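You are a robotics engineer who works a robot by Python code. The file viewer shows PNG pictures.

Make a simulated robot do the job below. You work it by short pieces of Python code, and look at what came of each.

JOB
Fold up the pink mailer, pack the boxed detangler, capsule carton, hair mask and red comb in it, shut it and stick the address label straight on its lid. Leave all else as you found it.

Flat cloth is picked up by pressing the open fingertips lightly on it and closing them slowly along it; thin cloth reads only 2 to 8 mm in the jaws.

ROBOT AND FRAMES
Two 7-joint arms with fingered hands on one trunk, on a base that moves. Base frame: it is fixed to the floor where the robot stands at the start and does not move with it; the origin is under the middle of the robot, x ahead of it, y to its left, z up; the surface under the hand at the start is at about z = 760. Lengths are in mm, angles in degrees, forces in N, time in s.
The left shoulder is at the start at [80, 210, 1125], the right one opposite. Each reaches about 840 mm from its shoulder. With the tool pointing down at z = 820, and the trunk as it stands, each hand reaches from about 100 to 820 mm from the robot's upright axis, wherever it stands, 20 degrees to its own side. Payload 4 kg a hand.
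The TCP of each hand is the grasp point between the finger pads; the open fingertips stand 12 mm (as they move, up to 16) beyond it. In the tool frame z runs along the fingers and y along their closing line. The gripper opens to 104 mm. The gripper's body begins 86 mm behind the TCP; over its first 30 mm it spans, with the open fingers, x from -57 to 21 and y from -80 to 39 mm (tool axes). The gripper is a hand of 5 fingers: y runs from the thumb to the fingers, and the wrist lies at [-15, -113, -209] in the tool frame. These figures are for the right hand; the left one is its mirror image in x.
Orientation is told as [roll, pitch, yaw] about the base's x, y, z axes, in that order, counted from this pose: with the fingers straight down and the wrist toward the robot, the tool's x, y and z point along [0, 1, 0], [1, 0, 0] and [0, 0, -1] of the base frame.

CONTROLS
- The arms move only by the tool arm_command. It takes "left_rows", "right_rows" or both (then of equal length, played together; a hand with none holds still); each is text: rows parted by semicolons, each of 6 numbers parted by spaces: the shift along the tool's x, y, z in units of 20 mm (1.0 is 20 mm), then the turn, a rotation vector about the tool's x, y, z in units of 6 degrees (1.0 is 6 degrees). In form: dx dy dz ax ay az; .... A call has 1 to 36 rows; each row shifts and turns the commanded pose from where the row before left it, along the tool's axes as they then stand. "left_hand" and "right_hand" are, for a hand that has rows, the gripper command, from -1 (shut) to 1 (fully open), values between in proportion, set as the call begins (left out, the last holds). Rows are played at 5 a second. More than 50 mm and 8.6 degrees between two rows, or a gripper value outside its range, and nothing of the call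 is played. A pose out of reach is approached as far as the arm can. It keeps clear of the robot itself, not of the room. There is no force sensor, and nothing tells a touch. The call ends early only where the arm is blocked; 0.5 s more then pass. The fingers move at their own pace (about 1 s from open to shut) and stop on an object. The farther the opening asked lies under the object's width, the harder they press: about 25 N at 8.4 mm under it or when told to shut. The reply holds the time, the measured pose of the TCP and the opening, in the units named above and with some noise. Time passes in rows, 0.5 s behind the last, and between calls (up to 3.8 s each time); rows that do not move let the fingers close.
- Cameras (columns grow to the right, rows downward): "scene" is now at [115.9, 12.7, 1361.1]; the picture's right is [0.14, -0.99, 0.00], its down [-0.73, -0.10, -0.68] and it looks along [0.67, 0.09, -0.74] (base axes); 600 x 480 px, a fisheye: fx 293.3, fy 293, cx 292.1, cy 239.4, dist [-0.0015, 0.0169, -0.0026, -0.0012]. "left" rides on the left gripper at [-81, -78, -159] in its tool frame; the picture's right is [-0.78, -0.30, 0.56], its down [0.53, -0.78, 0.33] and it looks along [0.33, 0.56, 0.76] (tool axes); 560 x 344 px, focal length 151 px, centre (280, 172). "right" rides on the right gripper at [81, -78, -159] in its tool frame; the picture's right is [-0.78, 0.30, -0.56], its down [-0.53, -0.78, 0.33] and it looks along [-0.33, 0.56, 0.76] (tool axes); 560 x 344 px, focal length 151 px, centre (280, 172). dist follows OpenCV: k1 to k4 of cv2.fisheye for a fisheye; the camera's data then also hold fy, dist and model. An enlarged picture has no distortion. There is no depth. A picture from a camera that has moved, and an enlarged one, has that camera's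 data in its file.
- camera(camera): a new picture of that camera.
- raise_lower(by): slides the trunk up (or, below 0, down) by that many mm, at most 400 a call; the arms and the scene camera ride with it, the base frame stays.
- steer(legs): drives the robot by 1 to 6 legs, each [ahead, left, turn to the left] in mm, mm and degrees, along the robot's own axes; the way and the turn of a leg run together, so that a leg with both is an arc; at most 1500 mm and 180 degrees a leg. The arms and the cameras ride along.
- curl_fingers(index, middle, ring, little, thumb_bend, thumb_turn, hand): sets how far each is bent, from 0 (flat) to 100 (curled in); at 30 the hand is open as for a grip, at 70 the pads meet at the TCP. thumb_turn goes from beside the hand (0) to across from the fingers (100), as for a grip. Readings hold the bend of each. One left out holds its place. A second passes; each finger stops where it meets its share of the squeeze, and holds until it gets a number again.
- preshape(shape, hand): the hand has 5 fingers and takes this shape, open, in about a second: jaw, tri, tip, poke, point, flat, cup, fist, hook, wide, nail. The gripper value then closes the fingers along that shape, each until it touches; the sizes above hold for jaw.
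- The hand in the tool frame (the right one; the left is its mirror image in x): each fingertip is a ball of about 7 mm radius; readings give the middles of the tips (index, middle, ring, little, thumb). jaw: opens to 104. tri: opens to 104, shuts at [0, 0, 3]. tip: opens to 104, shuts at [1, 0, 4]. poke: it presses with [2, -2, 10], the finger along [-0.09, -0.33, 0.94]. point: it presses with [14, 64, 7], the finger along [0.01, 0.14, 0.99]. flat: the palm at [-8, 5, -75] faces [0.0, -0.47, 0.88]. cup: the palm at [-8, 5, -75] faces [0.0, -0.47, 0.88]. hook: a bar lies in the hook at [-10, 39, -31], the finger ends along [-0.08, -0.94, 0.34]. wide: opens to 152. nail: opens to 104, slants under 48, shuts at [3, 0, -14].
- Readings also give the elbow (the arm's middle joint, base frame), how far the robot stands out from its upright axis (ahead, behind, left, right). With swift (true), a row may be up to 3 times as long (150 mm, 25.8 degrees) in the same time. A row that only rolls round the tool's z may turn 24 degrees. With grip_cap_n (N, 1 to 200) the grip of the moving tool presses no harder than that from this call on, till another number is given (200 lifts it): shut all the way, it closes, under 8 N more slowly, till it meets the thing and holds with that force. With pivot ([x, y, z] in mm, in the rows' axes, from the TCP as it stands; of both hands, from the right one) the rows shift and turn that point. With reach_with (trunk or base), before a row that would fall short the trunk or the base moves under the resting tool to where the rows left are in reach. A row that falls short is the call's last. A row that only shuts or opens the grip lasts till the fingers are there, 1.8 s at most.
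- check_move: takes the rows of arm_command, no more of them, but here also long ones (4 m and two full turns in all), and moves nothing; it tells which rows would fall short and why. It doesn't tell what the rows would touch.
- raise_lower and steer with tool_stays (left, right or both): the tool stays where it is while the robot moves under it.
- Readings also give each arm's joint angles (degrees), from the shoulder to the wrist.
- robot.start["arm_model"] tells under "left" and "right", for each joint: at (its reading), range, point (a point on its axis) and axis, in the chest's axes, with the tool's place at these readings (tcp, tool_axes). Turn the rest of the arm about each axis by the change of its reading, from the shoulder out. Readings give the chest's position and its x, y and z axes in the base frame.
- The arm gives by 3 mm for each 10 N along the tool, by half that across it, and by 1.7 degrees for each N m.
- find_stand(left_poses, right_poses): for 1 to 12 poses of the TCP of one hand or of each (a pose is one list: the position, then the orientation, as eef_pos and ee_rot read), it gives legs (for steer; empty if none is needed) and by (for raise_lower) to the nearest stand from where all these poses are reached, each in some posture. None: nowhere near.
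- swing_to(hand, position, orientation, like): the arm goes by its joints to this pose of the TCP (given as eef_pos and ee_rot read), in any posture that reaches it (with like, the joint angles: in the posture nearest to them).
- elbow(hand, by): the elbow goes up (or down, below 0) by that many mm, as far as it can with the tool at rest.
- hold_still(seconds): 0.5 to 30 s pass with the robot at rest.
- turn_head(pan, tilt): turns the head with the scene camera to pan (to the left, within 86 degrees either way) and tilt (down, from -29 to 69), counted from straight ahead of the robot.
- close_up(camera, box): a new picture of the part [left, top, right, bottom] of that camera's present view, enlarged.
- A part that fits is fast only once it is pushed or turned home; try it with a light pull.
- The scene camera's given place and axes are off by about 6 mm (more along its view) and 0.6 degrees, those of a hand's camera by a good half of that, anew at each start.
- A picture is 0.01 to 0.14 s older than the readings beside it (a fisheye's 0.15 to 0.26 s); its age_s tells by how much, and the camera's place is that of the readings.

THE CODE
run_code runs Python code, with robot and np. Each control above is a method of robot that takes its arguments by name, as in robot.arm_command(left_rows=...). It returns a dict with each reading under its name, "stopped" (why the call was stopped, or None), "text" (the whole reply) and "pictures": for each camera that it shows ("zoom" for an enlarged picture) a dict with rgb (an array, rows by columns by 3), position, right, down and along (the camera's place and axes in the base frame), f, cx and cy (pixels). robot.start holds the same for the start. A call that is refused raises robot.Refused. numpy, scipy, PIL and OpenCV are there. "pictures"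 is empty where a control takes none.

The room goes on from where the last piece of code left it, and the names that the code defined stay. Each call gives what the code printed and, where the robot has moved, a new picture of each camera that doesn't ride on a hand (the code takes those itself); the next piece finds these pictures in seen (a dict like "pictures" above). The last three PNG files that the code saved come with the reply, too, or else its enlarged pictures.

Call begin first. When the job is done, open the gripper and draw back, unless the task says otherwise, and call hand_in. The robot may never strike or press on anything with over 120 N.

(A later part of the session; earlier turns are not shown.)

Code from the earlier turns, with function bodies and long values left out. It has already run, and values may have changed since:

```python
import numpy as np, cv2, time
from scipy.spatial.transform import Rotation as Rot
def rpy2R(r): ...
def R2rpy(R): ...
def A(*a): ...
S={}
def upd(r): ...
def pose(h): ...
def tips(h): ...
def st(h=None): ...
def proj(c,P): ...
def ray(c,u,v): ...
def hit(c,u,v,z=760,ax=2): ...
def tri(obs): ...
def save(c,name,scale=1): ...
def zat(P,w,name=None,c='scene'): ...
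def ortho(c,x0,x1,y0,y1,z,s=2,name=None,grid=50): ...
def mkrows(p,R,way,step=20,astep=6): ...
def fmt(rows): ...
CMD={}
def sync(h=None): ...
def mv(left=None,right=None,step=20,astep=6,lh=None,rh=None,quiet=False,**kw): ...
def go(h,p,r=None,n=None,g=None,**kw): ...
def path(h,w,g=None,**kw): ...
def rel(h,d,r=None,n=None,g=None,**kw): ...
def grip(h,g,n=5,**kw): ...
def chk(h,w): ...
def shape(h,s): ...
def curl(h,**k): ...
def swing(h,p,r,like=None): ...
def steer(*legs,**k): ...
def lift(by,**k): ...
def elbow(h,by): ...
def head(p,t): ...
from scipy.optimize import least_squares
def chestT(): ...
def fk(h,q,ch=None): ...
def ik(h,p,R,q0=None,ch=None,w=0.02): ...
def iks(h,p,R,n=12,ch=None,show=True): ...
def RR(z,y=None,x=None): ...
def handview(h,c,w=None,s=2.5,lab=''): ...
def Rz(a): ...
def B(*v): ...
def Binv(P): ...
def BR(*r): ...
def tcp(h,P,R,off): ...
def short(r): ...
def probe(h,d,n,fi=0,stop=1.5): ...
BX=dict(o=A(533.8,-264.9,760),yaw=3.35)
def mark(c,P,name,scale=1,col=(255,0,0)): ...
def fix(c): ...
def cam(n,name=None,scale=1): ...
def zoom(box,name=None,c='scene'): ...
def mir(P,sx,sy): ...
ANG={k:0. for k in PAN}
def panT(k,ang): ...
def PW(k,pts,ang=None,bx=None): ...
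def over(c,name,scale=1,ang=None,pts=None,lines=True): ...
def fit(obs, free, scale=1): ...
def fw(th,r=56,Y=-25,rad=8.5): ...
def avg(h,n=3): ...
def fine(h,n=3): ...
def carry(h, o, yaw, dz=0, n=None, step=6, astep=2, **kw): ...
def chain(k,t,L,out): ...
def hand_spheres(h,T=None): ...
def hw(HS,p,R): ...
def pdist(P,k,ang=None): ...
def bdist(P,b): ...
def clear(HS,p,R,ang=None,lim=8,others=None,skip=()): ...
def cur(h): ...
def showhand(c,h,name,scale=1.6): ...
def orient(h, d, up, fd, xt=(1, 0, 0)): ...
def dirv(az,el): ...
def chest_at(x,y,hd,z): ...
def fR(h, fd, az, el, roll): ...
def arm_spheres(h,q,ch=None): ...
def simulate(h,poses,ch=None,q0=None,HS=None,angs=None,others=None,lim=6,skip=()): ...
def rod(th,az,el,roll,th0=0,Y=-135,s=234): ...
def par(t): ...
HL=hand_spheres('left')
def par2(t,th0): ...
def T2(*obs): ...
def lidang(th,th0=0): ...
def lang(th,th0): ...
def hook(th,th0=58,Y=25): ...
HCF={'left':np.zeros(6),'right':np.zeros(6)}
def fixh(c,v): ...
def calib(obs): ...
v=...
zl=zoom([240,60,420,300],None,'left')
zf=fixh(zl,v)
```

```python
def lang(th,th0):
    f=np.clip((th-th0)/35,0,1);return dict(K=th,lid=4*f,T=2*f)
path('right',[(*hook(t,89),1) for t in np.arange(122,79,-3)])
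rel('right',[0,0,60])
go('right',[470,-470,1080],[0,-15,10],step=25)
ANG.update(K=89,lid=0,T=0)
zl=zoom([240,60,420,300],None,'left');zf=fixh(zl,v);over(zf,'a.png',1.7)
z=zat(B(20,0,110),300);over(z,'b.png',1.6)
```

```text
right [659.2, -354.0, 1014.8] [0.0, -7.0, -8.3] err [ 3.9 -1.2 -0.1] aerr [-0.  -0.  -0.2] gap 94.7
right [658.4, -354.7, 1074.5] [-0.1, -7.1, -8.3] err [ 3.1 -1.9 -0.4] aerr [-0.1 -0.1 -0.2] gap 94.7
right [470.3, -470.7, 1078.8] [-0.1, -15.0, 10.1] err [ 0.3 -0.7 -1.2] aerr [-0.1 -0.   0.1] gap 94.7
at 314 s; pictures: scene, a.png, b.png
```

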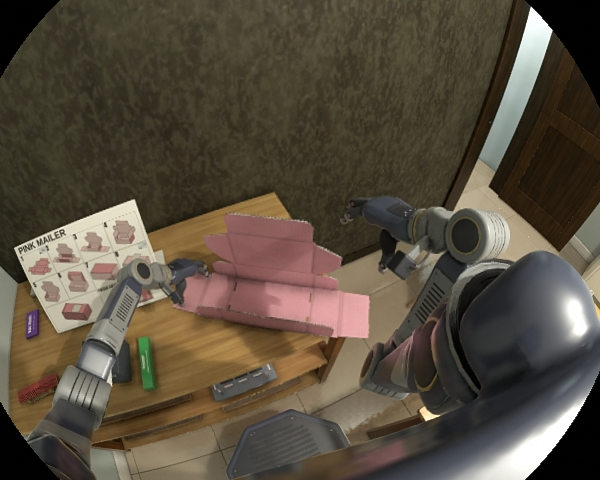

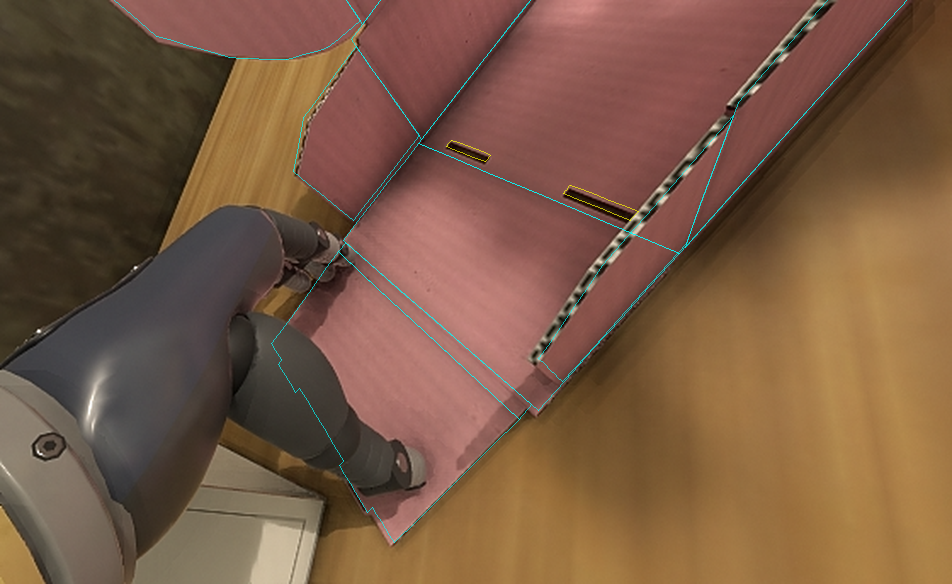

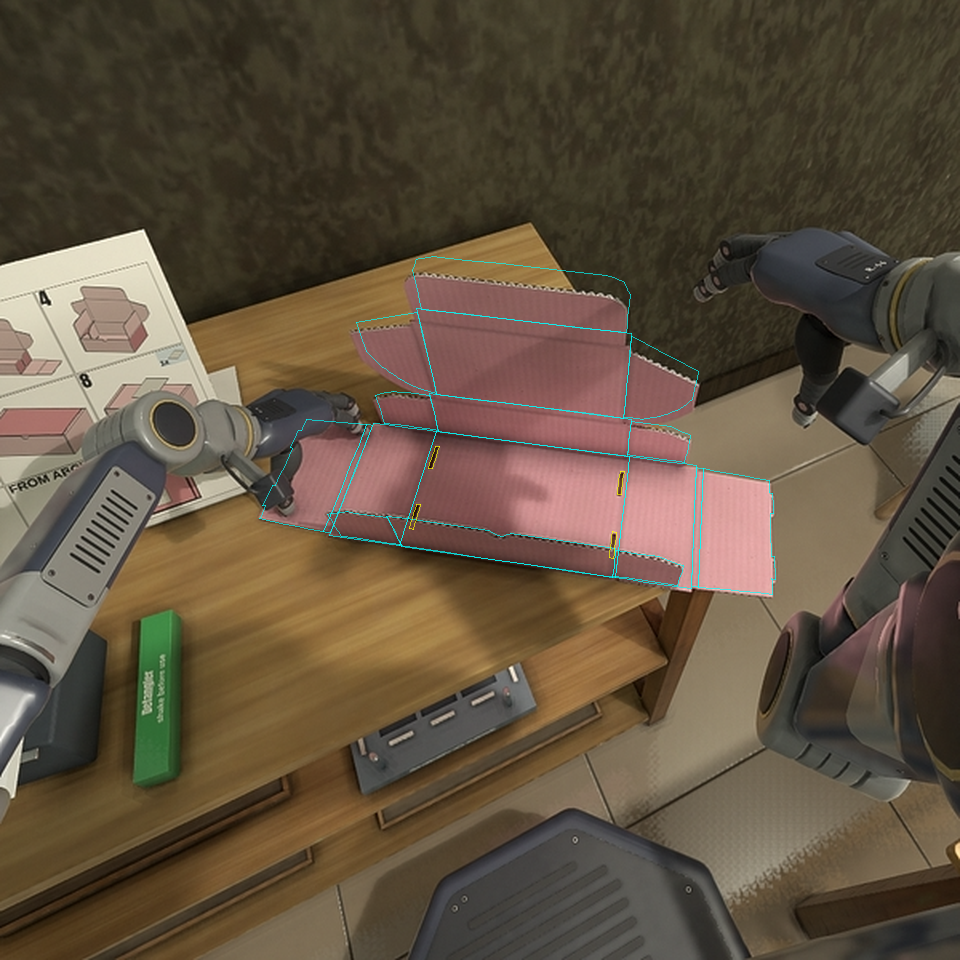

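```python
ANG.update(K=91,lid=2,T=2,F=88)
shape('right','point');upd(robot.hold_still(seconds=1));print(S['right_fingertips'])
HP={'right':hand_spheres('right')};TP={'right':A(S['right_fingertips'][0])}
fdp=A(0.05,0.38,0.92)
def ear(k,phi,az,el,roll,h='right',r=47,H=36):
    sx=-1 if k[1]=='F' else 1;sy=1 if k[2]=='L' else -1
    P=PW(k,[(sx*(73+H),sy*(113.5+r),-8.5)],{k:phi})[0]
    R=fR(h,fdp*(A(-1,1,1) if h=='left' else 1),BX['yaw']+az,el,roll)
    return P-R@TP[h],R
Rl=BR(0,-1.5,-75);pl=B(-15,35,5)
simulate('left',[(pl+A(0,0,110),Rl),(pl,Rl)],None,S['left_joint angles'],HL,lim=15,skip=('table','base'))
OL=hw(HL,pl,Rl)
ph=[-10,0,30,60,90,110,130]
def eFR(p): return ear('eFR',p,np.interp(p,[0,130],[45,100]),-40,0)
def eKR(p): return ear('eKR',p,np.interp(p,[0,130],[125,75]),-28,0)
simulate('right',[eFR(p) for p in ph],None,S['right_joint angles'],HP['right'],[{'eFR':max(p,0)} for p in ph],others=OL,lim=8)
simulate('right',[eKR(p) for p in ph],None,S['right_joint angles'],HP['right'],[{'eKR':max(p,0),'eFR':90} for p in ph],others=OL,lim=8)
```

```text
[[14.5, 63.2, -0.1], [-9.4, -7.0, -56.9], [-25.3, -10.2, -62.7], [-37.3, -9.0, -66.9], [17.1, 31.6, -26.7]]
0 e0 mg42 [-3, 55, -58, 48, 81, -73, -73] elb [ 407.   39. 1081.] wr [ 633. -159. 1081.] [] []
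1 e0 mg23 [-13, 52, -54, 25, 85, -64, -92] elb [ 395.   -2. 1067.] wr [ 633. -159.  971.] [] []
0 e0 mg29 [68, -37, 9, 97, 75, -75, -118] elb [ 109. -221. 1033.] wr [ 183. -480.  901.] [] []
1 e0 mg30 [68, -36, 9, 97, 75, -74, -117] elb [ 111. -225. 1029.] wr [ 189. -486.  902.] ['eFR-idxT 1'] []
2 e0 mg32 [62, -23, 9, 92, 69, -83, -112] elb [ 125. -283.  991.] wr [ 235. -548.  902.] ['eFR-idxT 0'] []
3 e0 mg25 [58, -11, 6, 85, 65, -90, -110] elb [ 149. -336.  969.] wr [ 294. -591.  903.] ['eFR-idxT 1'] []
4 e0 mg21 [54, -1, 2, 76, 62, -94, -110] elb [ 177. -379.  960.] wr [ 358. -612.  903.] ['eFR-idxT 1'] []
5 e0 mg18 [51, 5, -1, 71, 62, -97, -111] elb [ 195. -403.  959.] wr [ 399. -616.  904.] ['eFR-idxT 0'] []
6 e0 mg16 [48, 9, -4, 66, 61, -99, -113] elb [ 213. -421.  960.] wr [ 437. -613.  903.] ['eFR-idxT 1'] []
0 e62 mg2 [44, 52, 10, 4, 41, -102, -142] elb [ 366. -543. 1060.] wr [ 560. -717.  910.] [] []
1 e58 mg2 [44, 52, 10, 4, 40, -103, -142] elb [ 364. -543. 1059.] wr [ 556. -717.  906.] ['eKR-idxT 1'] []
2 e26 mg2 [48, 48, 13, 4, 43, -102, -140] elb [ 345. -544. 1044.] wr [ 515. -725.  874.] ['eKR-idxT 1'] []
3 e0 mg11 [49, 38, 18, 15, 47, -104, -136] elb [ 317. -516. 1012.] wr [ 473. -713.  846.] ['eKR-idxT 1'] []
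4 e0 mg13 [41, 20, 23, 42, 59, -102, -125] elb [ 266. -446.  972.] wr [ 424. -669.  846.] ['eKR-idxT 1'] []
5 e0 mg20 [36, 12, 23, 53, 67, -95, -120] elb [ 233. -415.  962.] wr [ 401. -636.  846.] ['eKR-idxT 0'] []
6 e0 mg30 [31, 4, 22, 60, 76, -85, -117] elb [ 200. -395.  959.] wr [ 385. -603.  846.] ['eKR-idxT 0'] []
at 319 s; pictures: scene
```

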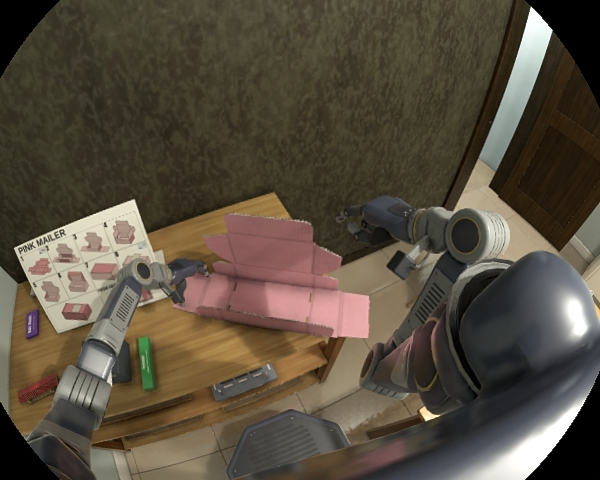

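```python
path('left',[(B(0,226,130),None),(B(-20,150,200),BR(0,0,-50))],step=25)
lift(-85)
path('left',[(B(-20,150,135),BR(0,0,-60)),(pl+A(0,0,125),Rl),(pl+A(0,0,25),Rl)]);fine('left')
go('left',pl+A(0,0,1),Rl,step=8);print(Binv(tips('left')).round(1))
def eFR(p): return ear('eFR',p,np.interp(p,[0,130],[62,100]),-40,0)
p,R=eFR(-20)
w=[(p+A(0,0,110),R),(p,R)]+[eFR(t) for t in range(-10,131,10)]
chk('right',w)
path('right',w[:2],step=25);st('right')
z=zat(B(0,-60,50),220);over(z,'a.png',1.6,pts=np.r_[tips('left'),tips('right')])
```

```text
left [638.9, -170.8, 959.6] [0.0, -0.1, -79.6] err [-1.7 -2.9 -0.4] aerr [-0.1 -0.   0.5] gap 101.6
left [639.6, -171.1, 874.0] [0.0, 0.0, -79.7] gap 101.6 q [15.6, 58.6, -58.5, 66.8, 74.5, -75.5, -46.5] elb [397.9, 121.9, 1011.0]
right [471.1, -471.2, 993.6] [-0.1, -15.0, 10.0] gap 96.0 q [39.2, 17.3, 10.3, 140.5, 42.8, -115.3, -22.3] elb [251.2, -438.0, 884.5]
t 325.2 stopped None base [102.2, -191.6, 3.5] chest [104.4, -193.1, 1174.2]
left [587.5, -269.3, 788.1] [-0.1, -1.4, -105.4] err [ 0.2  0.6 -1.9] aerr [ 0.1  0.1 -0.3] gap 101.6
left [587.2, -272.1, 790.7] [0.0, -1.5, -105.4] err [-0.1 -2.2  0.7] aerr [ 0.  -0.  -0.3] gap 101.6
left [587.3, -271.1, 771.2] [0.3, -1.9, -104.8] err [ 0.  -1.2  5.2] aerr [-0.5 -0.2  0.3] gap 100.8
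[[ -6.1 -23.6  10.1]
 [ 10.4 -19.4   9.9]
 [ 28.6 -17.1  12.4]
 [ 42.   -8.5  32.9]
 [-30.5  92.3   8.7]]
every row is in reach
right fingertips at the last pose, as now bent (base frame): [[509.0, -370.0, 800.0], [496.0, -460.0, 818.0], [509.0, -471.0, 823.0], [519.0, -477.0, 827.0], [490.0, -406.0, 809.0]]
right [378.2, -435.8, 769.3] [-1.9, -27.5, 30.5] err [-0.9 -2.4  1.5] aerr [ 0.1  0.1 -0.1] gap 96.0
right [378.2, -435.8, 769.3] [-1.9, -27.5, 30.5] gap 96.0 q [56.5, -29.3, 17.0, 110.8, 72.0, -93.7, -102.0] elb [98.4, -264.7, 919.5]
t 334.9 stopped None base [102.2, -191.6, 3.5] chest [101.8, -192.3, 1174.1]
at 335 s; pictures: scene, a.png
```

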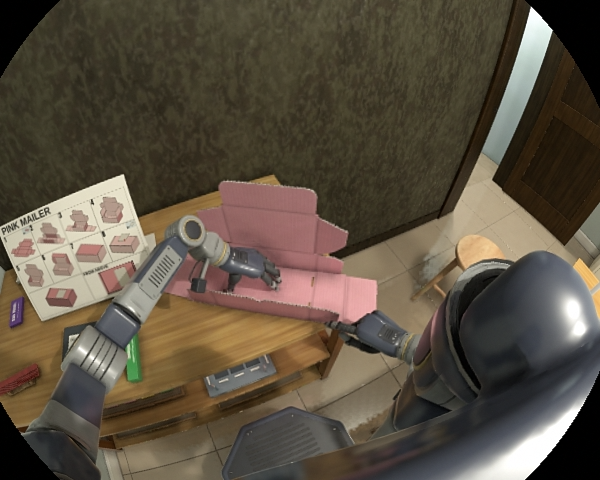

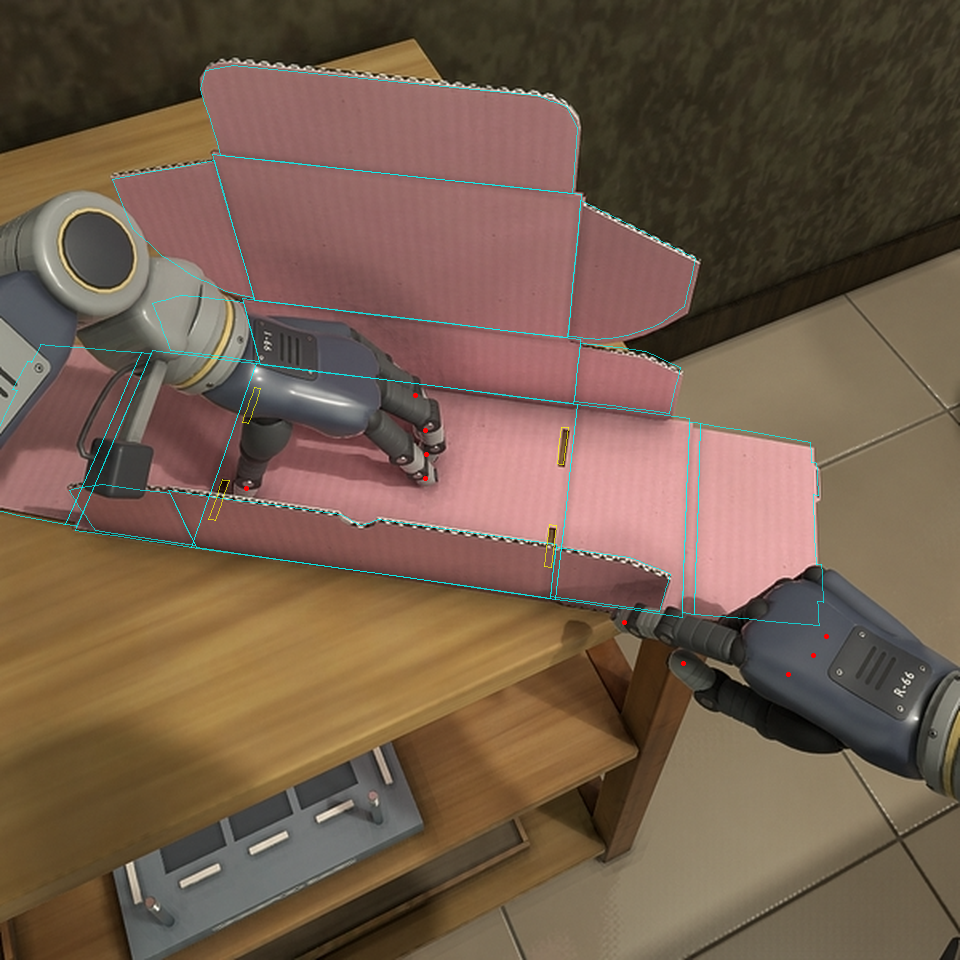

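```python
CMD['right']=(CMD['right'][0]+A(-0.9,-2,1.2),CMD['right'][1])
path('right',[(*eFR(t),1) for t in range(-14,127,7)])
ANG['eFR']=126
z=zat(B(0,-90,50),150);over(z,'a.png',1.6,pts=np.r_[tips('left'),tips('right')])
path('right',[(*eFR(t),1) for t in range(119,55,-7)])
ANG['eFR']=90
z=zat(B(0,-90,50),150);over(z,'b.png',1.6,pts=np.r_[tips('left'),tips('right')])
```

```text
right [501.9, -429.3, 768.9] [-1.7, -27.8, 67.1] err [ 0.9  0.4 -1.2] aerr [ 0.3  0.2 -0.2] gap 96.0
right [445.6, -463.8, 769.6] [-1.9, -27.5, 47.0] err [-1.1  1.8 -0.2] aerr [0.1 0.2 0.1] gap 96.0
at 344 s; pictures: scene, a.png, b.png
```

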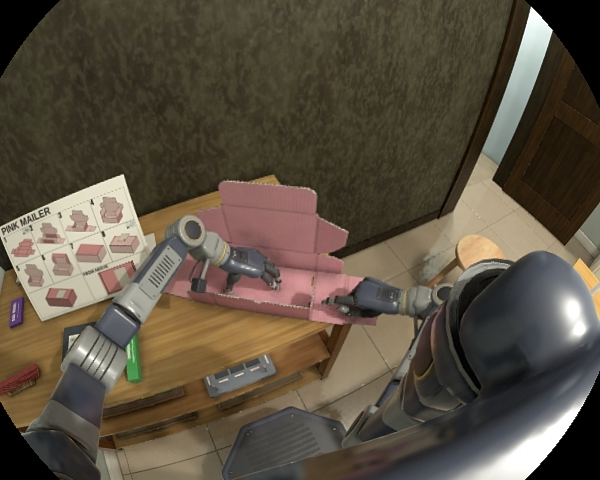

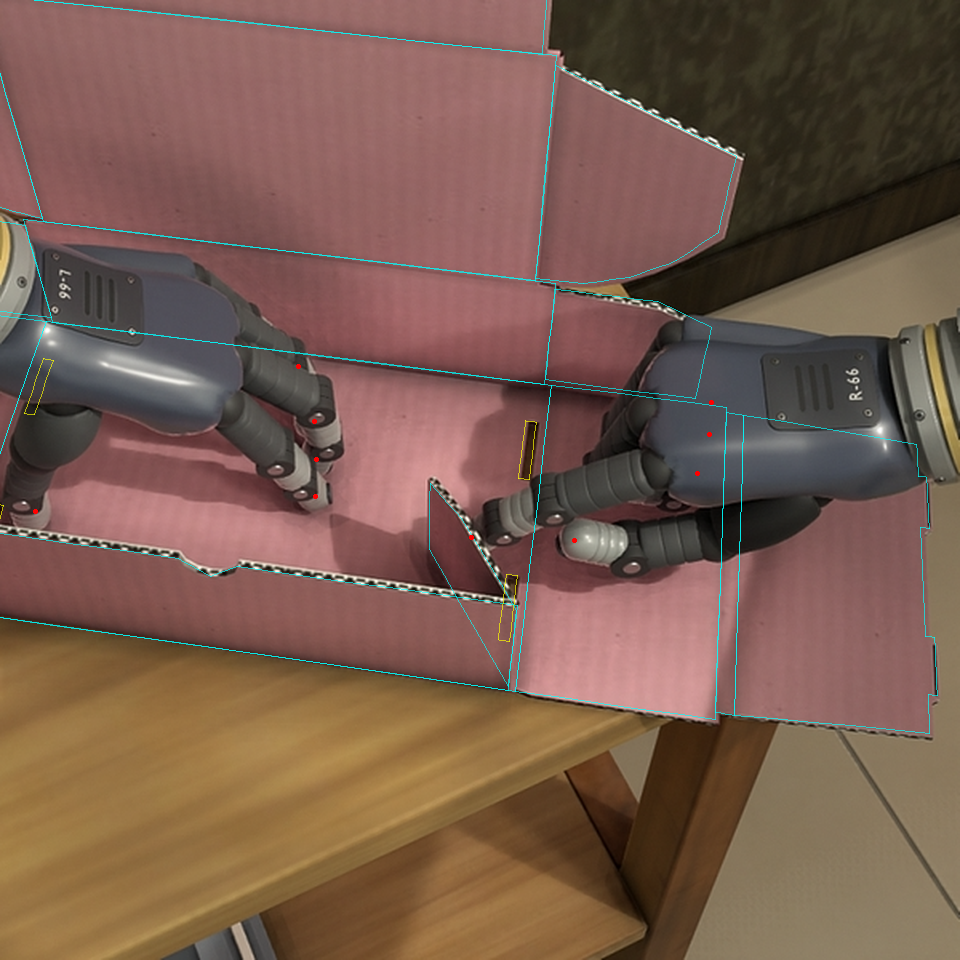

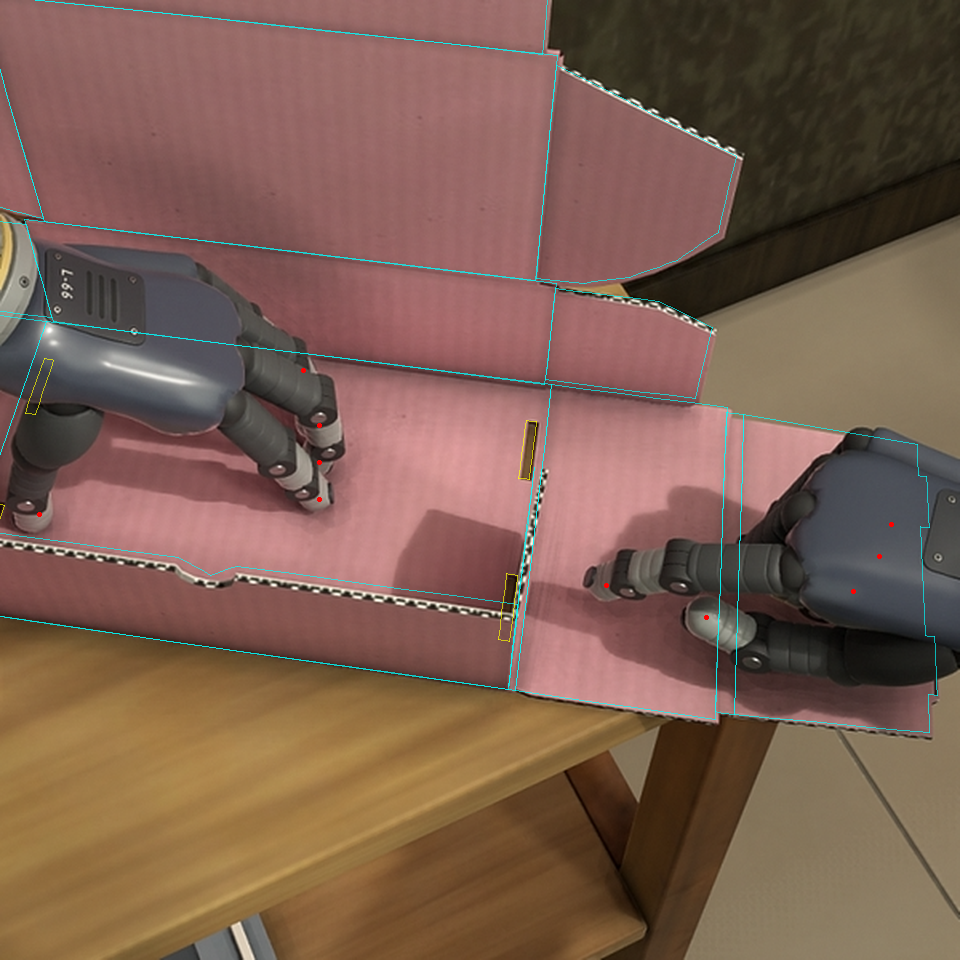

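```python
ANG['F']=84
def eKR(p): return ear('eKR',p,np.interp(p,[0,130],[122,75]),-28,0)
p,R=eKR(-18);o=Rz(BX['yaw'])@A(0,-1,0)
w=[(CMD['right'][0]+o*70,None),(p+o*55,R),(p,R)]
simulate('right',[(CMD['right'][0]+o*70,CMD['right'][1]),((CMD['right'][0]+o*70+p+o*55)/2,eKR(50)[1]),(p+o*55,R),(p,R)],None,S['right_joint angles'],HP['right'],lim=10)
chk('right',w+[eKR(t) for t in range(-10,131,10)]);
```

```text
0 e5 mg2 [105, 3, -31, 89, 64, -113, -102] elb [ 183. -394.  874.] wr [ 286. -675.  903.] [] []
1 e0 mg2 [75, 36, -33, 42, 87, -113, -116] elb [ 235. -555.  921.] wr [ 434. -769.  853.] [] []
2 e37 mg2 [52, 59, -35, 4, 86, -112, -136] elb [ 350. -593. 1006.] wr [ 549. -781.  882.] [] []
3 e29 mg2 [46, 58, -33, 4, 88, -109, -133] elb [ 366. -574. 1002.] wr [ 582. -741.  874.] [] []
right hand would fall short: row 2, 3, 4, 5, 6 (row 2: joint 4, 6 at its end (1 is at the shoulder); short by 35.0 mm and 9.0 degrees; another posture of the arm reaches the last pose; with reach_with the robot looks for a place from which the rows are in reach)
right fingertips at the last pose, as now bent (base frame): [[565.0, -400.0, 795.0], [514.0, -478.0, 796.0], [520.0, -494.0, 799.0], [526.0, -504.0, 802.0], [532.0, -426.0, 796.0]]
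at 346 s; pictures: scene
```

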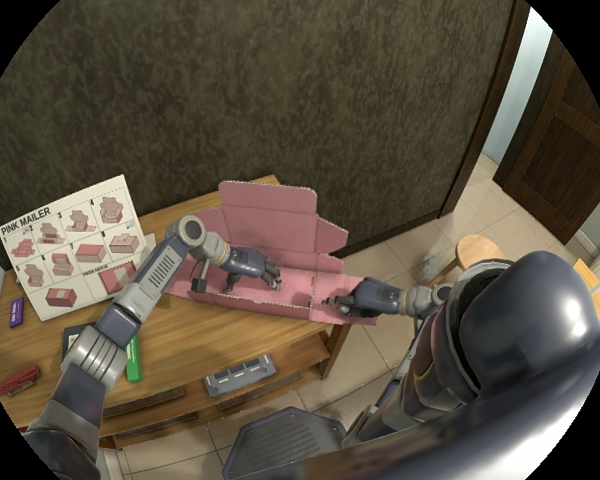

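```python
for az0,el,roll in [(102,-30,0),(102,-30,25),(108,-35,40),(98,-40,20)]:
    def eKR(p): return ear('eKR',p,np.interp(p,[0,130],[az0,72]),el,np.interp(p,[0,90],[roll,0]),H=40)
    p,R=eKR(-14);print(az0,el,roll)
    simulate('right',[(p+o*45,R),(p,R),eKR(0),eKR(30),eKR(60),eKR(126)],None,S['right_joint angles'],HP['right'],[{'eKR':t} for t in (0,0,0,30,60,126)],lim=8)
```

```text
102 -30 0
0 e0 mg3 [55, 47, 5, 20, 57, -112, -124] elb [ 323. -560.  957.] wr [ 493. -789.  861.] [] []
1 e0 mg5 [49, 42, 7, 29, 60, -110, -119] elb [ 326. -531.  939.] wr [ 516. -750.  860.] [] []
2 e0 mg4 [49, 39, 7, 33, 60, -111, -117] elb [ 317. -523.  930.] wr [ 504. -747.  860.] ['eKR-idxT 1'] []
3 e0 mg4 [49, 27, 10, 52, 64, -111, -110] elb [ 278. -482.  898.] wr [ 453. -723.  860.] ['eKR-idxT 1'] []
4 e0 mg8 [48, 16, 12, 66, 68, -107, -105] elb [ 242. -441.  881.] wr [ 413. -687.  860.] ['eKR-idxT 1'] []
5 e0 mg30 [44, -2, 7, 85, 75, -85, -97] elb [ 171. -378.  875.] wr [ 376. -597.  859.] ['eKR-idxT 1'] []
102 -30 25
0 e0 mg3 [55, 38, 9, 36, 57, -112, -95] elb [ 300. -530.  926.] wr [ 458. -777.  861.] [] []
1 e0 mg7 [49, 34, 9, 43, 60, -108, -91] elb [ 300. -504.  914.] wr [ 481. -738.  861.] [] []
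2 e0 mg5 [50, 31, 10, 46, 60, -110, -90] elb [ 292. -497.  908.] wr [ 470. -736.  861.] ['eKR-idxT 0'] []
3 e0 mg6 [49, 22, 11, 58, 64, -109, -93] elb [ 263. -466.  890.] wr [ 431. -713.  859.] ['eKR-idxT 1'] []
4 e0 mg10 [48, 14, 12, 69, 68, -105, -97] elb [ 234. -433.  879.] wr [ 402. -681.  858.] ['eKR-idxT 1'] []
5 e0 mg30 [44, -2, 7, 85, 75, -85, -97] elb [ 171. -378.  875.] wr [ 376. -597.  859.] ['eKR-idxT 1'] []
108 -35 40
0 e0 mg2 [54, 37, 8, 44, 53, -113, -80] elb [ 300. -524.  923.] wr [ 467. -771.  891.] [] []
1 e0 mg6 [48, 33, 8, 49, 55, -109, -76] elb [ 300. -500.  912.] wr [ 489. -733.  891.] [] []
2 e0 mg4 [48, 31, 9, 52, 55, -111, -75] elb [ 292. -494.  907.] wr [ 478. -730.  891.] ['eKR-idxT 0'] []
3 e0 mg5 [49, 23, 10, 63, 60, -110, -83] elb [ 264. -466.  890.] wr [ 439. -710.  884.] ['eKR-idxT 1'] []
4 e0 mg9 [47, 15, 11, 72, 64, -106, -90] elb [ 236. -436.  879.] wr [ 412. -680.  881.] ['eKR-idxT 1'] []
5 e0 mg30 [44, -2, 6, 89, 70, -85, -93] elb [ 171. -378.  875.] wr [ 381. -594.  883.] ['eKR-idxT 1'] []
98 -40 20
0 e0 mg4 [53, 33, 9, 53, 54, -111, -92] elb [ 289. -508.  911.] wr [ 453. -760.  906.] [] []
1 e0 mg8 [47, 29, 8, 58, 56, -107, -88] elb [ 287. -486.  903.] wr [ 476. -721.  906.] [] []
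2 e0 mg7 [48, 27, 9, 61, 57, -108, -87] elb [ 280. -481.  899.] wr [ 464. -718.  906.] ['eKR-idxT 0'] []
3 e0 mg8 [48, 19, 10, 71, 59, -107, -89] elb [ 253. -454.  885.] wr [ 429. -697.  904.] ['eKR-idxT 1'] []
4 e0 mg12 [47, 12, 10, 80, 62, -103, -91] elb [ 225. -425.  877.] wr [ 404. -666.  904.] ['eKR-idxT 1'] []
5 e0 mg30 [43, -2, 5, 94, 64, -85, -88] elb [ 171. -379.  875.] wr [ 386. -587.  905.] ['eKR-idxT 1'] []
at 346 s; pictures: none, as the robot has not moved
```

```python
def eKR(p): return ear('eKR',p,np.interp(p,[0,130],[102,72]),-33,np.interp(p,[0,90],[25,0]),H=38)
p,R=eKR(-16)
w=[(CMD['right'][0]+o*45+A(0,0,5),None),(p+o*45,R),(p,R)]
r=chk('right',w+[eKR(t) for t in range(-10,131,10)])
if 'every row' in r['text']:
    path('right',w,step=15)
    z=zat(B(0,-110,50),170);over(z,'a.png',1.3,pts=np.r_[tips('left'),tips('right')])
    print(Binv(tips('right')[0]))
```

```text
every row is in reach
right fingertips at the last pose, as now bent (base frame): [[565.0, -400.0, 798.0], [510.0, -475.0, 806.0], [516.0, -491.0, 809.0], [522.0, -501.0, 813.0], [531.0, -424.0, 802.0]]
right [556.9, -534.8, 760.7] [22.1, -29.1, 43.7] err [ 0.1  1.1 -3.5] aerr [-0.   0.2 -0.3] gap 96.0
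[  93.68640893 -155.89535136   35.53577716]
at 352 s; pictures: scene, a.png
```

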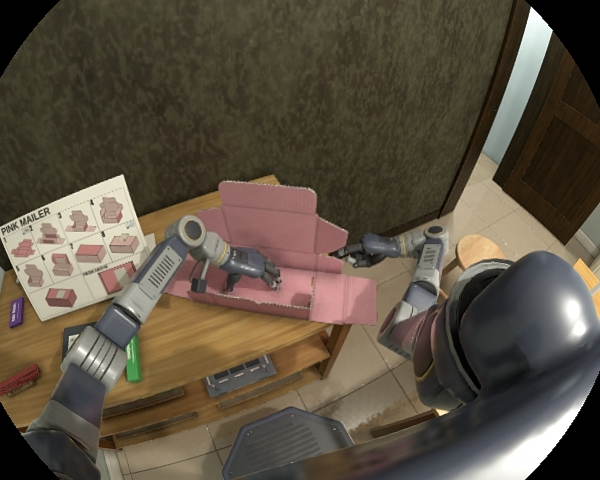

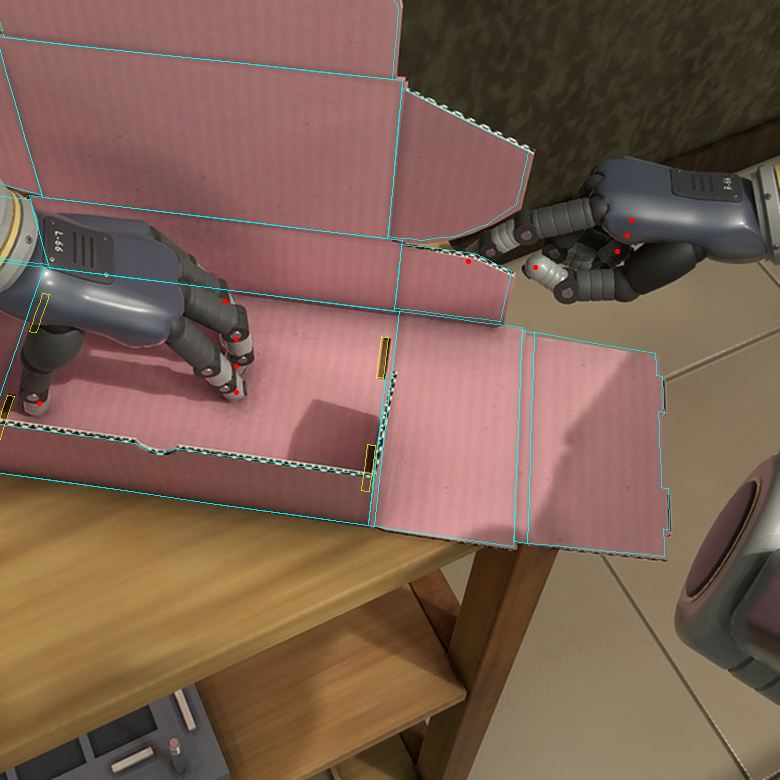

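```python
path('right',[(*eKR(t),1) for t in list(range(-10,125,7))+[127]])
ANG['eKR']=127
z=zat(B(0,-90,50),150);over(z,'a.png',1.4,pts=np.r_[tips('left'),tips('right')])
path('right',[(*eKR(t),1) for t in range(120,65,-7)]+[(eKR(71)[0]+o*40,None)])
ANG['eKR']=90
z=zat(B(0,-90,50),150);over(z,'b.png',1.6,pts=np.r_[tips('left'),tips('right')])
```

```text
right [532.8, -454.8, 765.1] [-0.9, -35.9, 39.4] err [ 0.3 -7.3  1.9] aerr [ 1.5 -0.5 -1.3] gap 96.0
right [496.4, -521.2, 762.7] [3.6, -34.3, 48.1] err [-0.6  3.1  0.3] aerr [ 0.1  0.1 -0.1] gap 96.0
at 363 s; pictures: scene, a.png, b.png
```

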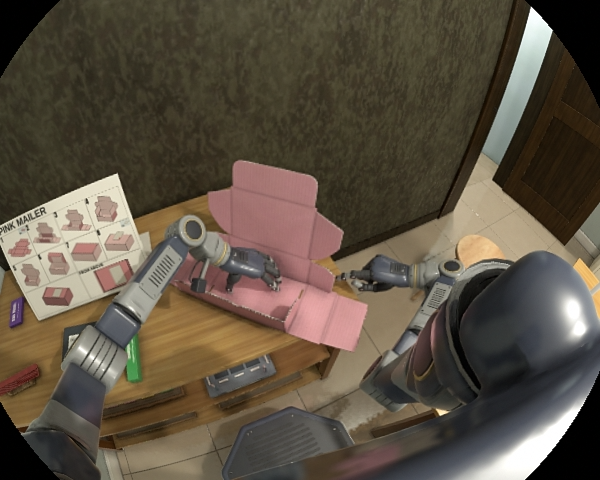

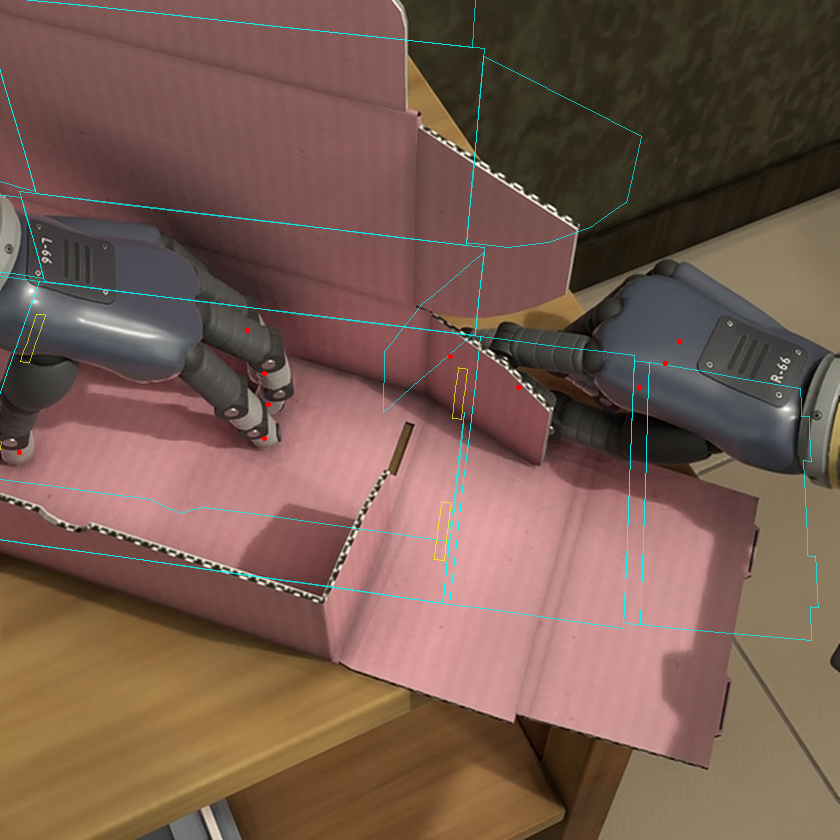

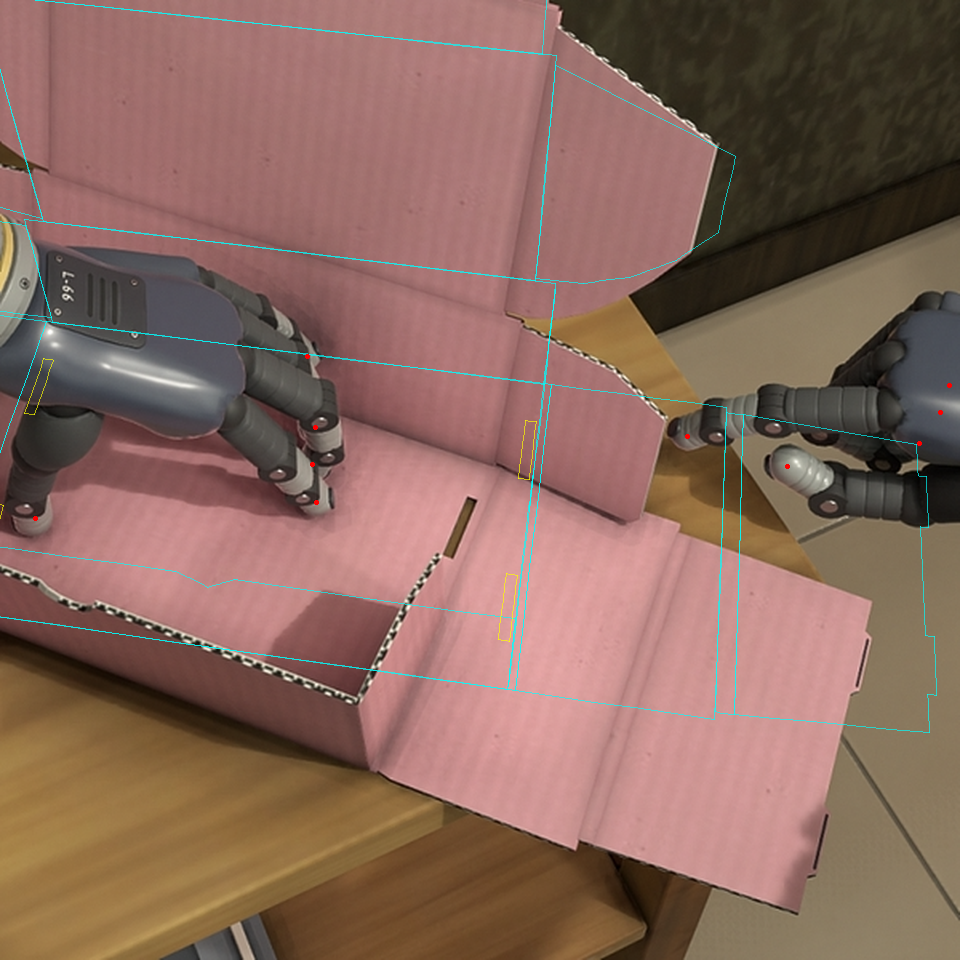

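```python
zprev=z
z=zat(B(0,30,50),300);save(z,'a.png',1.6)
cl=cam('left');save(cl,'b.png',2)
c=cam('scene');ortho(c,380,1020,-600,450,760,1,'c.png');st()
```

```text
left [585.8, -271.9, 773.1] [0.2, -1.9, -105.6] gap 92.4 q [-3.3, 54.3, -58.9, 47.1, 81.7, -71.3, -74.9] elb [403.9, 41.1, 991.0]
right [496.4, -521.2, 762.7] [3.6, -34.3, 48.1] gap 96.0 q [47.2, 13.9, 19.6, 71.5, 63.3, -110.2, -100.1] elb [239.5, -429.8, 878.0]
t 362.2 stopped None base [102.1, -191.6, 3.5] chest [102.1, -194.0, 1174.8]
at 366 s; pictures: a.png, b.png, c.png
```

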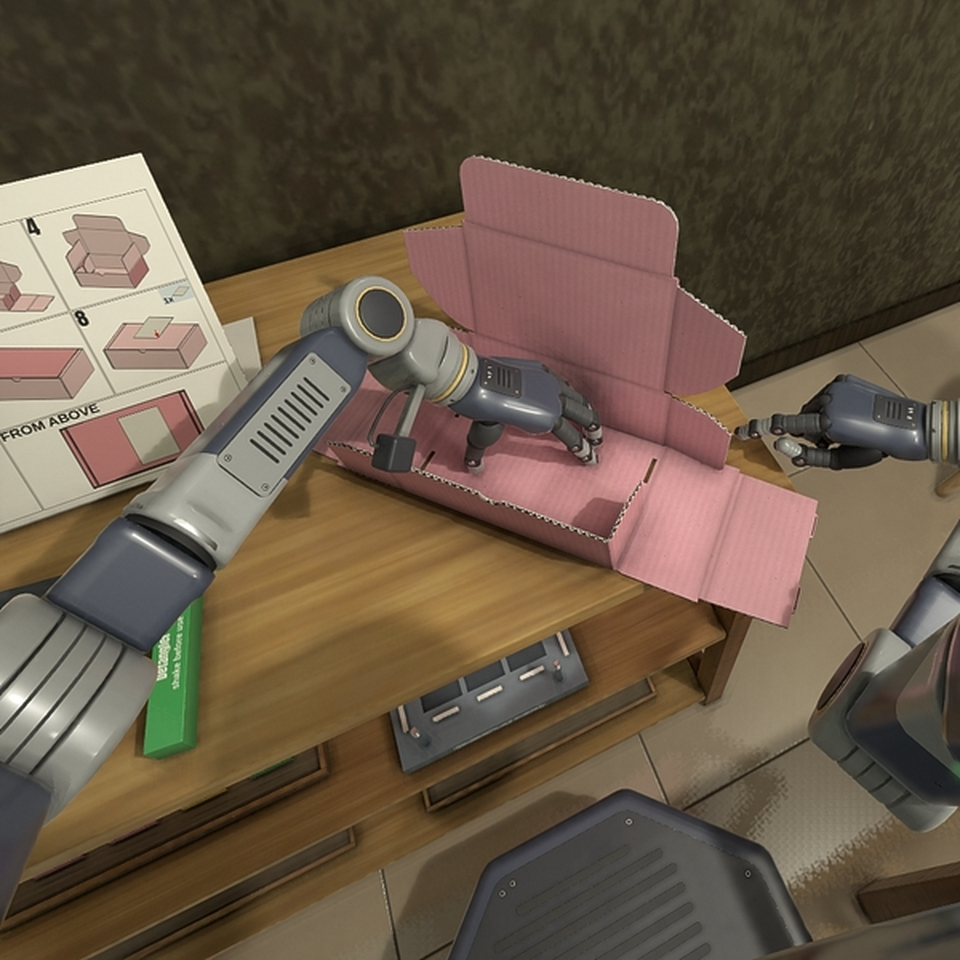

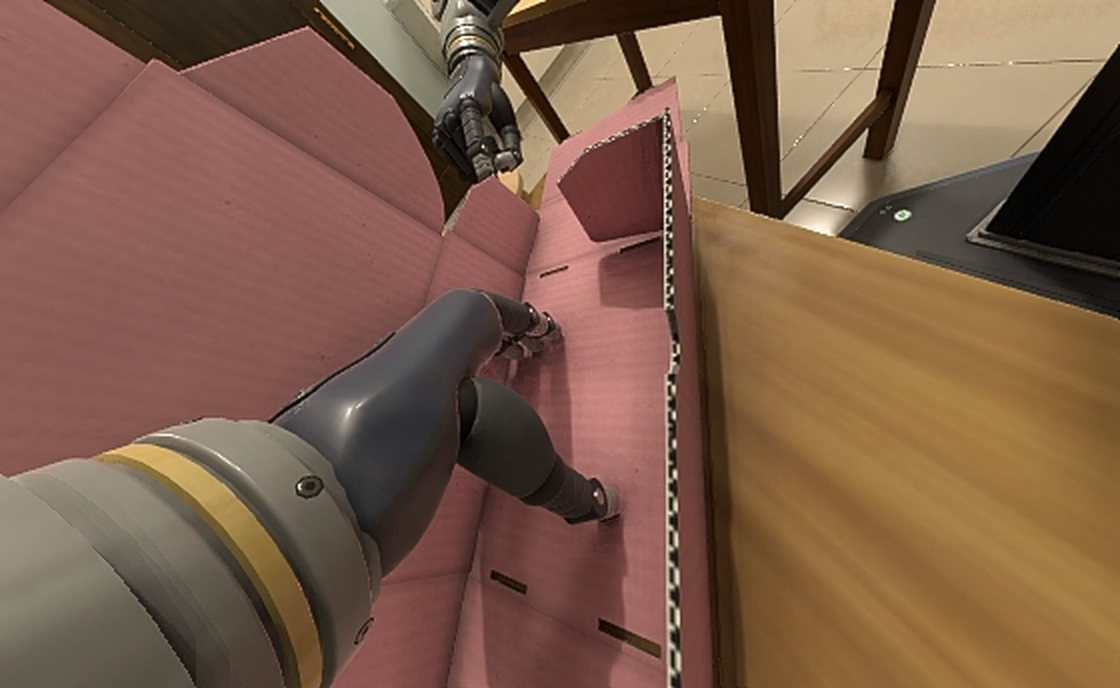

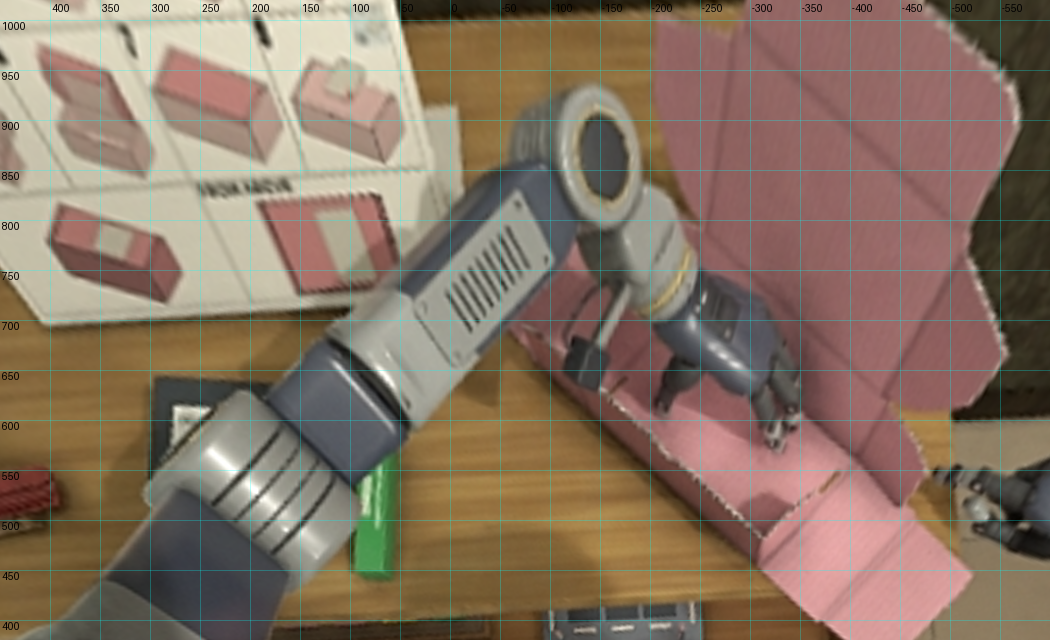

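```python
rel('right',[-30,-50,90])
rel('left',[0,0,125],step=12)
go('left',[500,-130,960],[0,0,-70],step=25)
z=zat(B(0,10,70),280);save(z,'a.png',1.6)
cl=cam('left');save(cl,'b.png',2)
```

```text
right [467.4, -574.5, 850.9] [3.6, -34.2, 48.2] err [ 0.4 -0.2 -1.5] aerr [0.1 0.1 0. ] gap 0.1
left [587.1, -272.7, 892.6] [-0.1, -1.6, -104.9] err [-0.2 -2.8  1.6] aerr [-0.1  0.1  0.2] gap 101.4
left [500.3, -131.2, 960.5] [0.1, 0.0, -70.0] err [ 0.3 -1.2  0.5] aerr [ 0.  -0.1 -0. ] gap 101.4
at 374 s; pictures: scene, a.png, b.png
```

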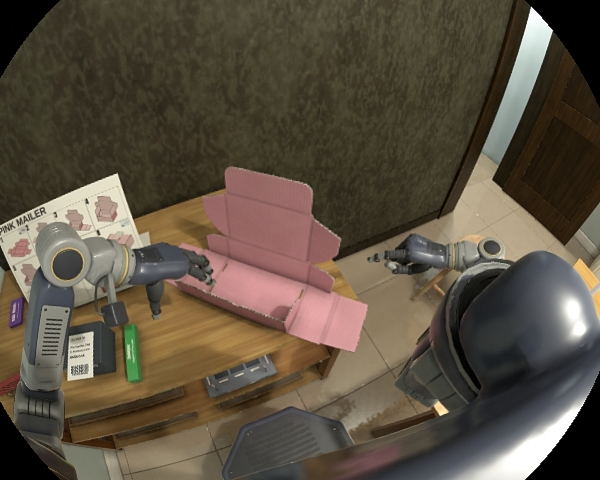

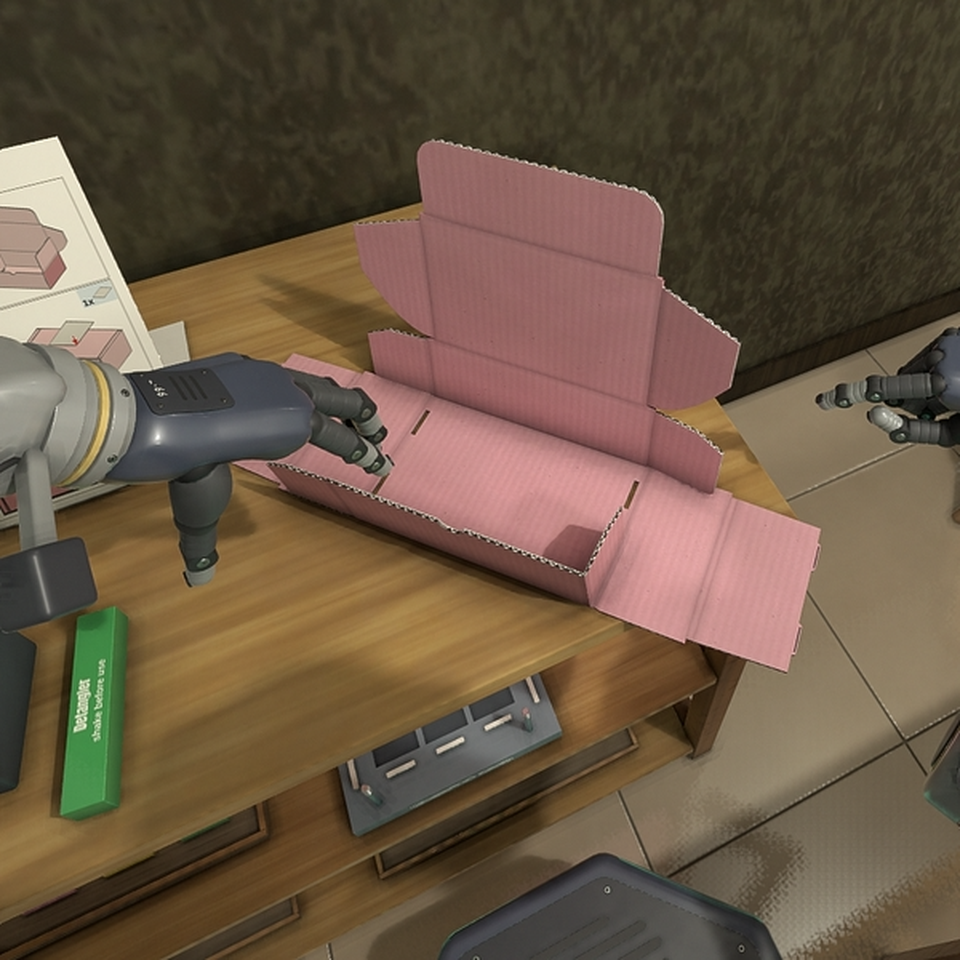

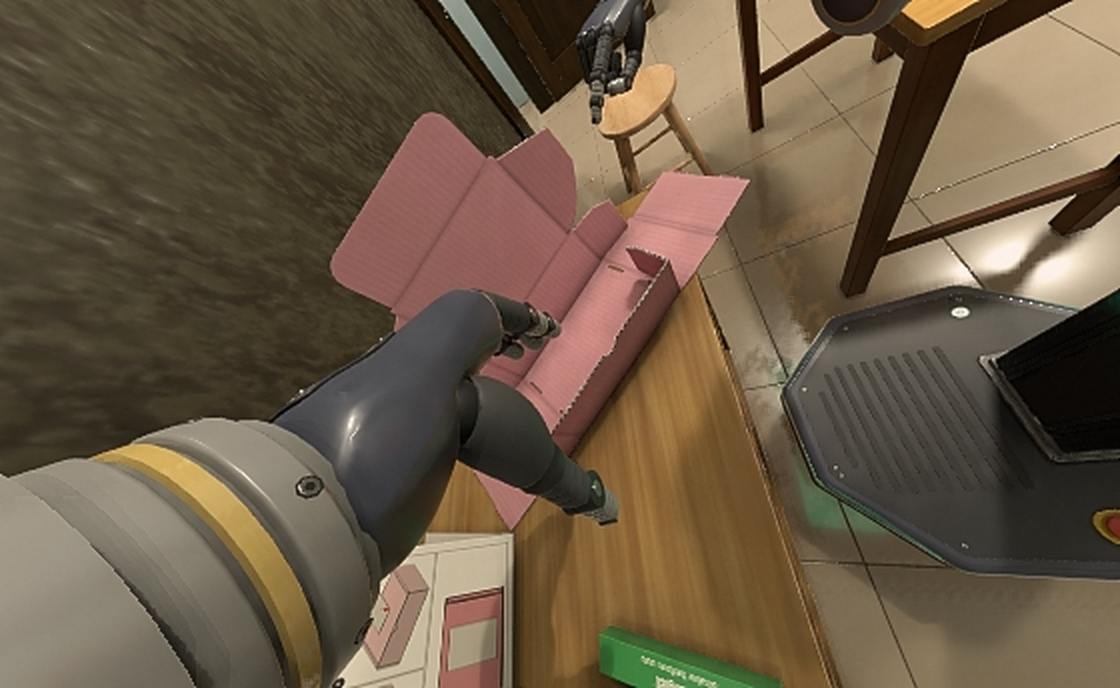

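```python
fit([(z,'base',(52.5,-109.5),(638,481)),(z,'base',(23,-109.5),(626,507)),(z,'base',(52.5,109.5),(428,410)),(z,'base',(23,109.5),(414,433)),(z,'iR',(66,-277),(820,528)),(z,'iR',(-66,-277),(789,670)),(z,'iL',(66,277),(293,354)),(z,'oR',(-73,-194.5),(684,642))],['x','y','yaw'],1.6)
fit([(z,'eKL',(131.5,180),(370,335)),(z,'eKR',(131.5,-180),(721,451)),(z,'K',(149,-113.5),(656,408)),(z,'lid',(288,105),(420,214)),(z,'lid',(288,-105),(663,279)),(z,'wL',(257,173),(356,224)),(z,'wR',(257,-173),(738,342)),(z,'T',(360,78),(437,141)),(z,'T',(360,-78),(645,189)),(z,'F',(-150,-113.5),(584,574)),(z,'eFL',(-132,180),(270,465)),(z,'eFR',(-132,-180),(623,510))],['K','lid','T','wR','wL','F','eKR','eFR'],1.6)
over(z,'a.png',1.6);over(fixh(cl,HCF['left']),'b.png',2)
print('card corner',hit(fixh(cl,HCF['left']),514/2,534/2,762).round(0),'wing',PW('iL',[(-66,277),(66,277)]).round(0))
```

```text
{'x': 583.6, 'y': -274.4, 'yaw': -42.5} res [0.8 0.4 1.2 1.2 0.5 1.6 1.  1. ]
{'K': 81.8, 'lid': -0.6, 'T': 0.6, 'wR': 8.8, 'wL': -1.5, 'F': 84.2, 'eKR': 7.9, 'eFR': 85.5} res [2.2 2.2 0.8 1.  0.8 1.3 1.  4.3 5.2 1.7 1.3 1. ]
card corner [715. -21. 762.] wing [[ 722.  -26.  762.]
 [ 819. -115.  762.]]
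at 374 s; pictures: a.png, b.png
```

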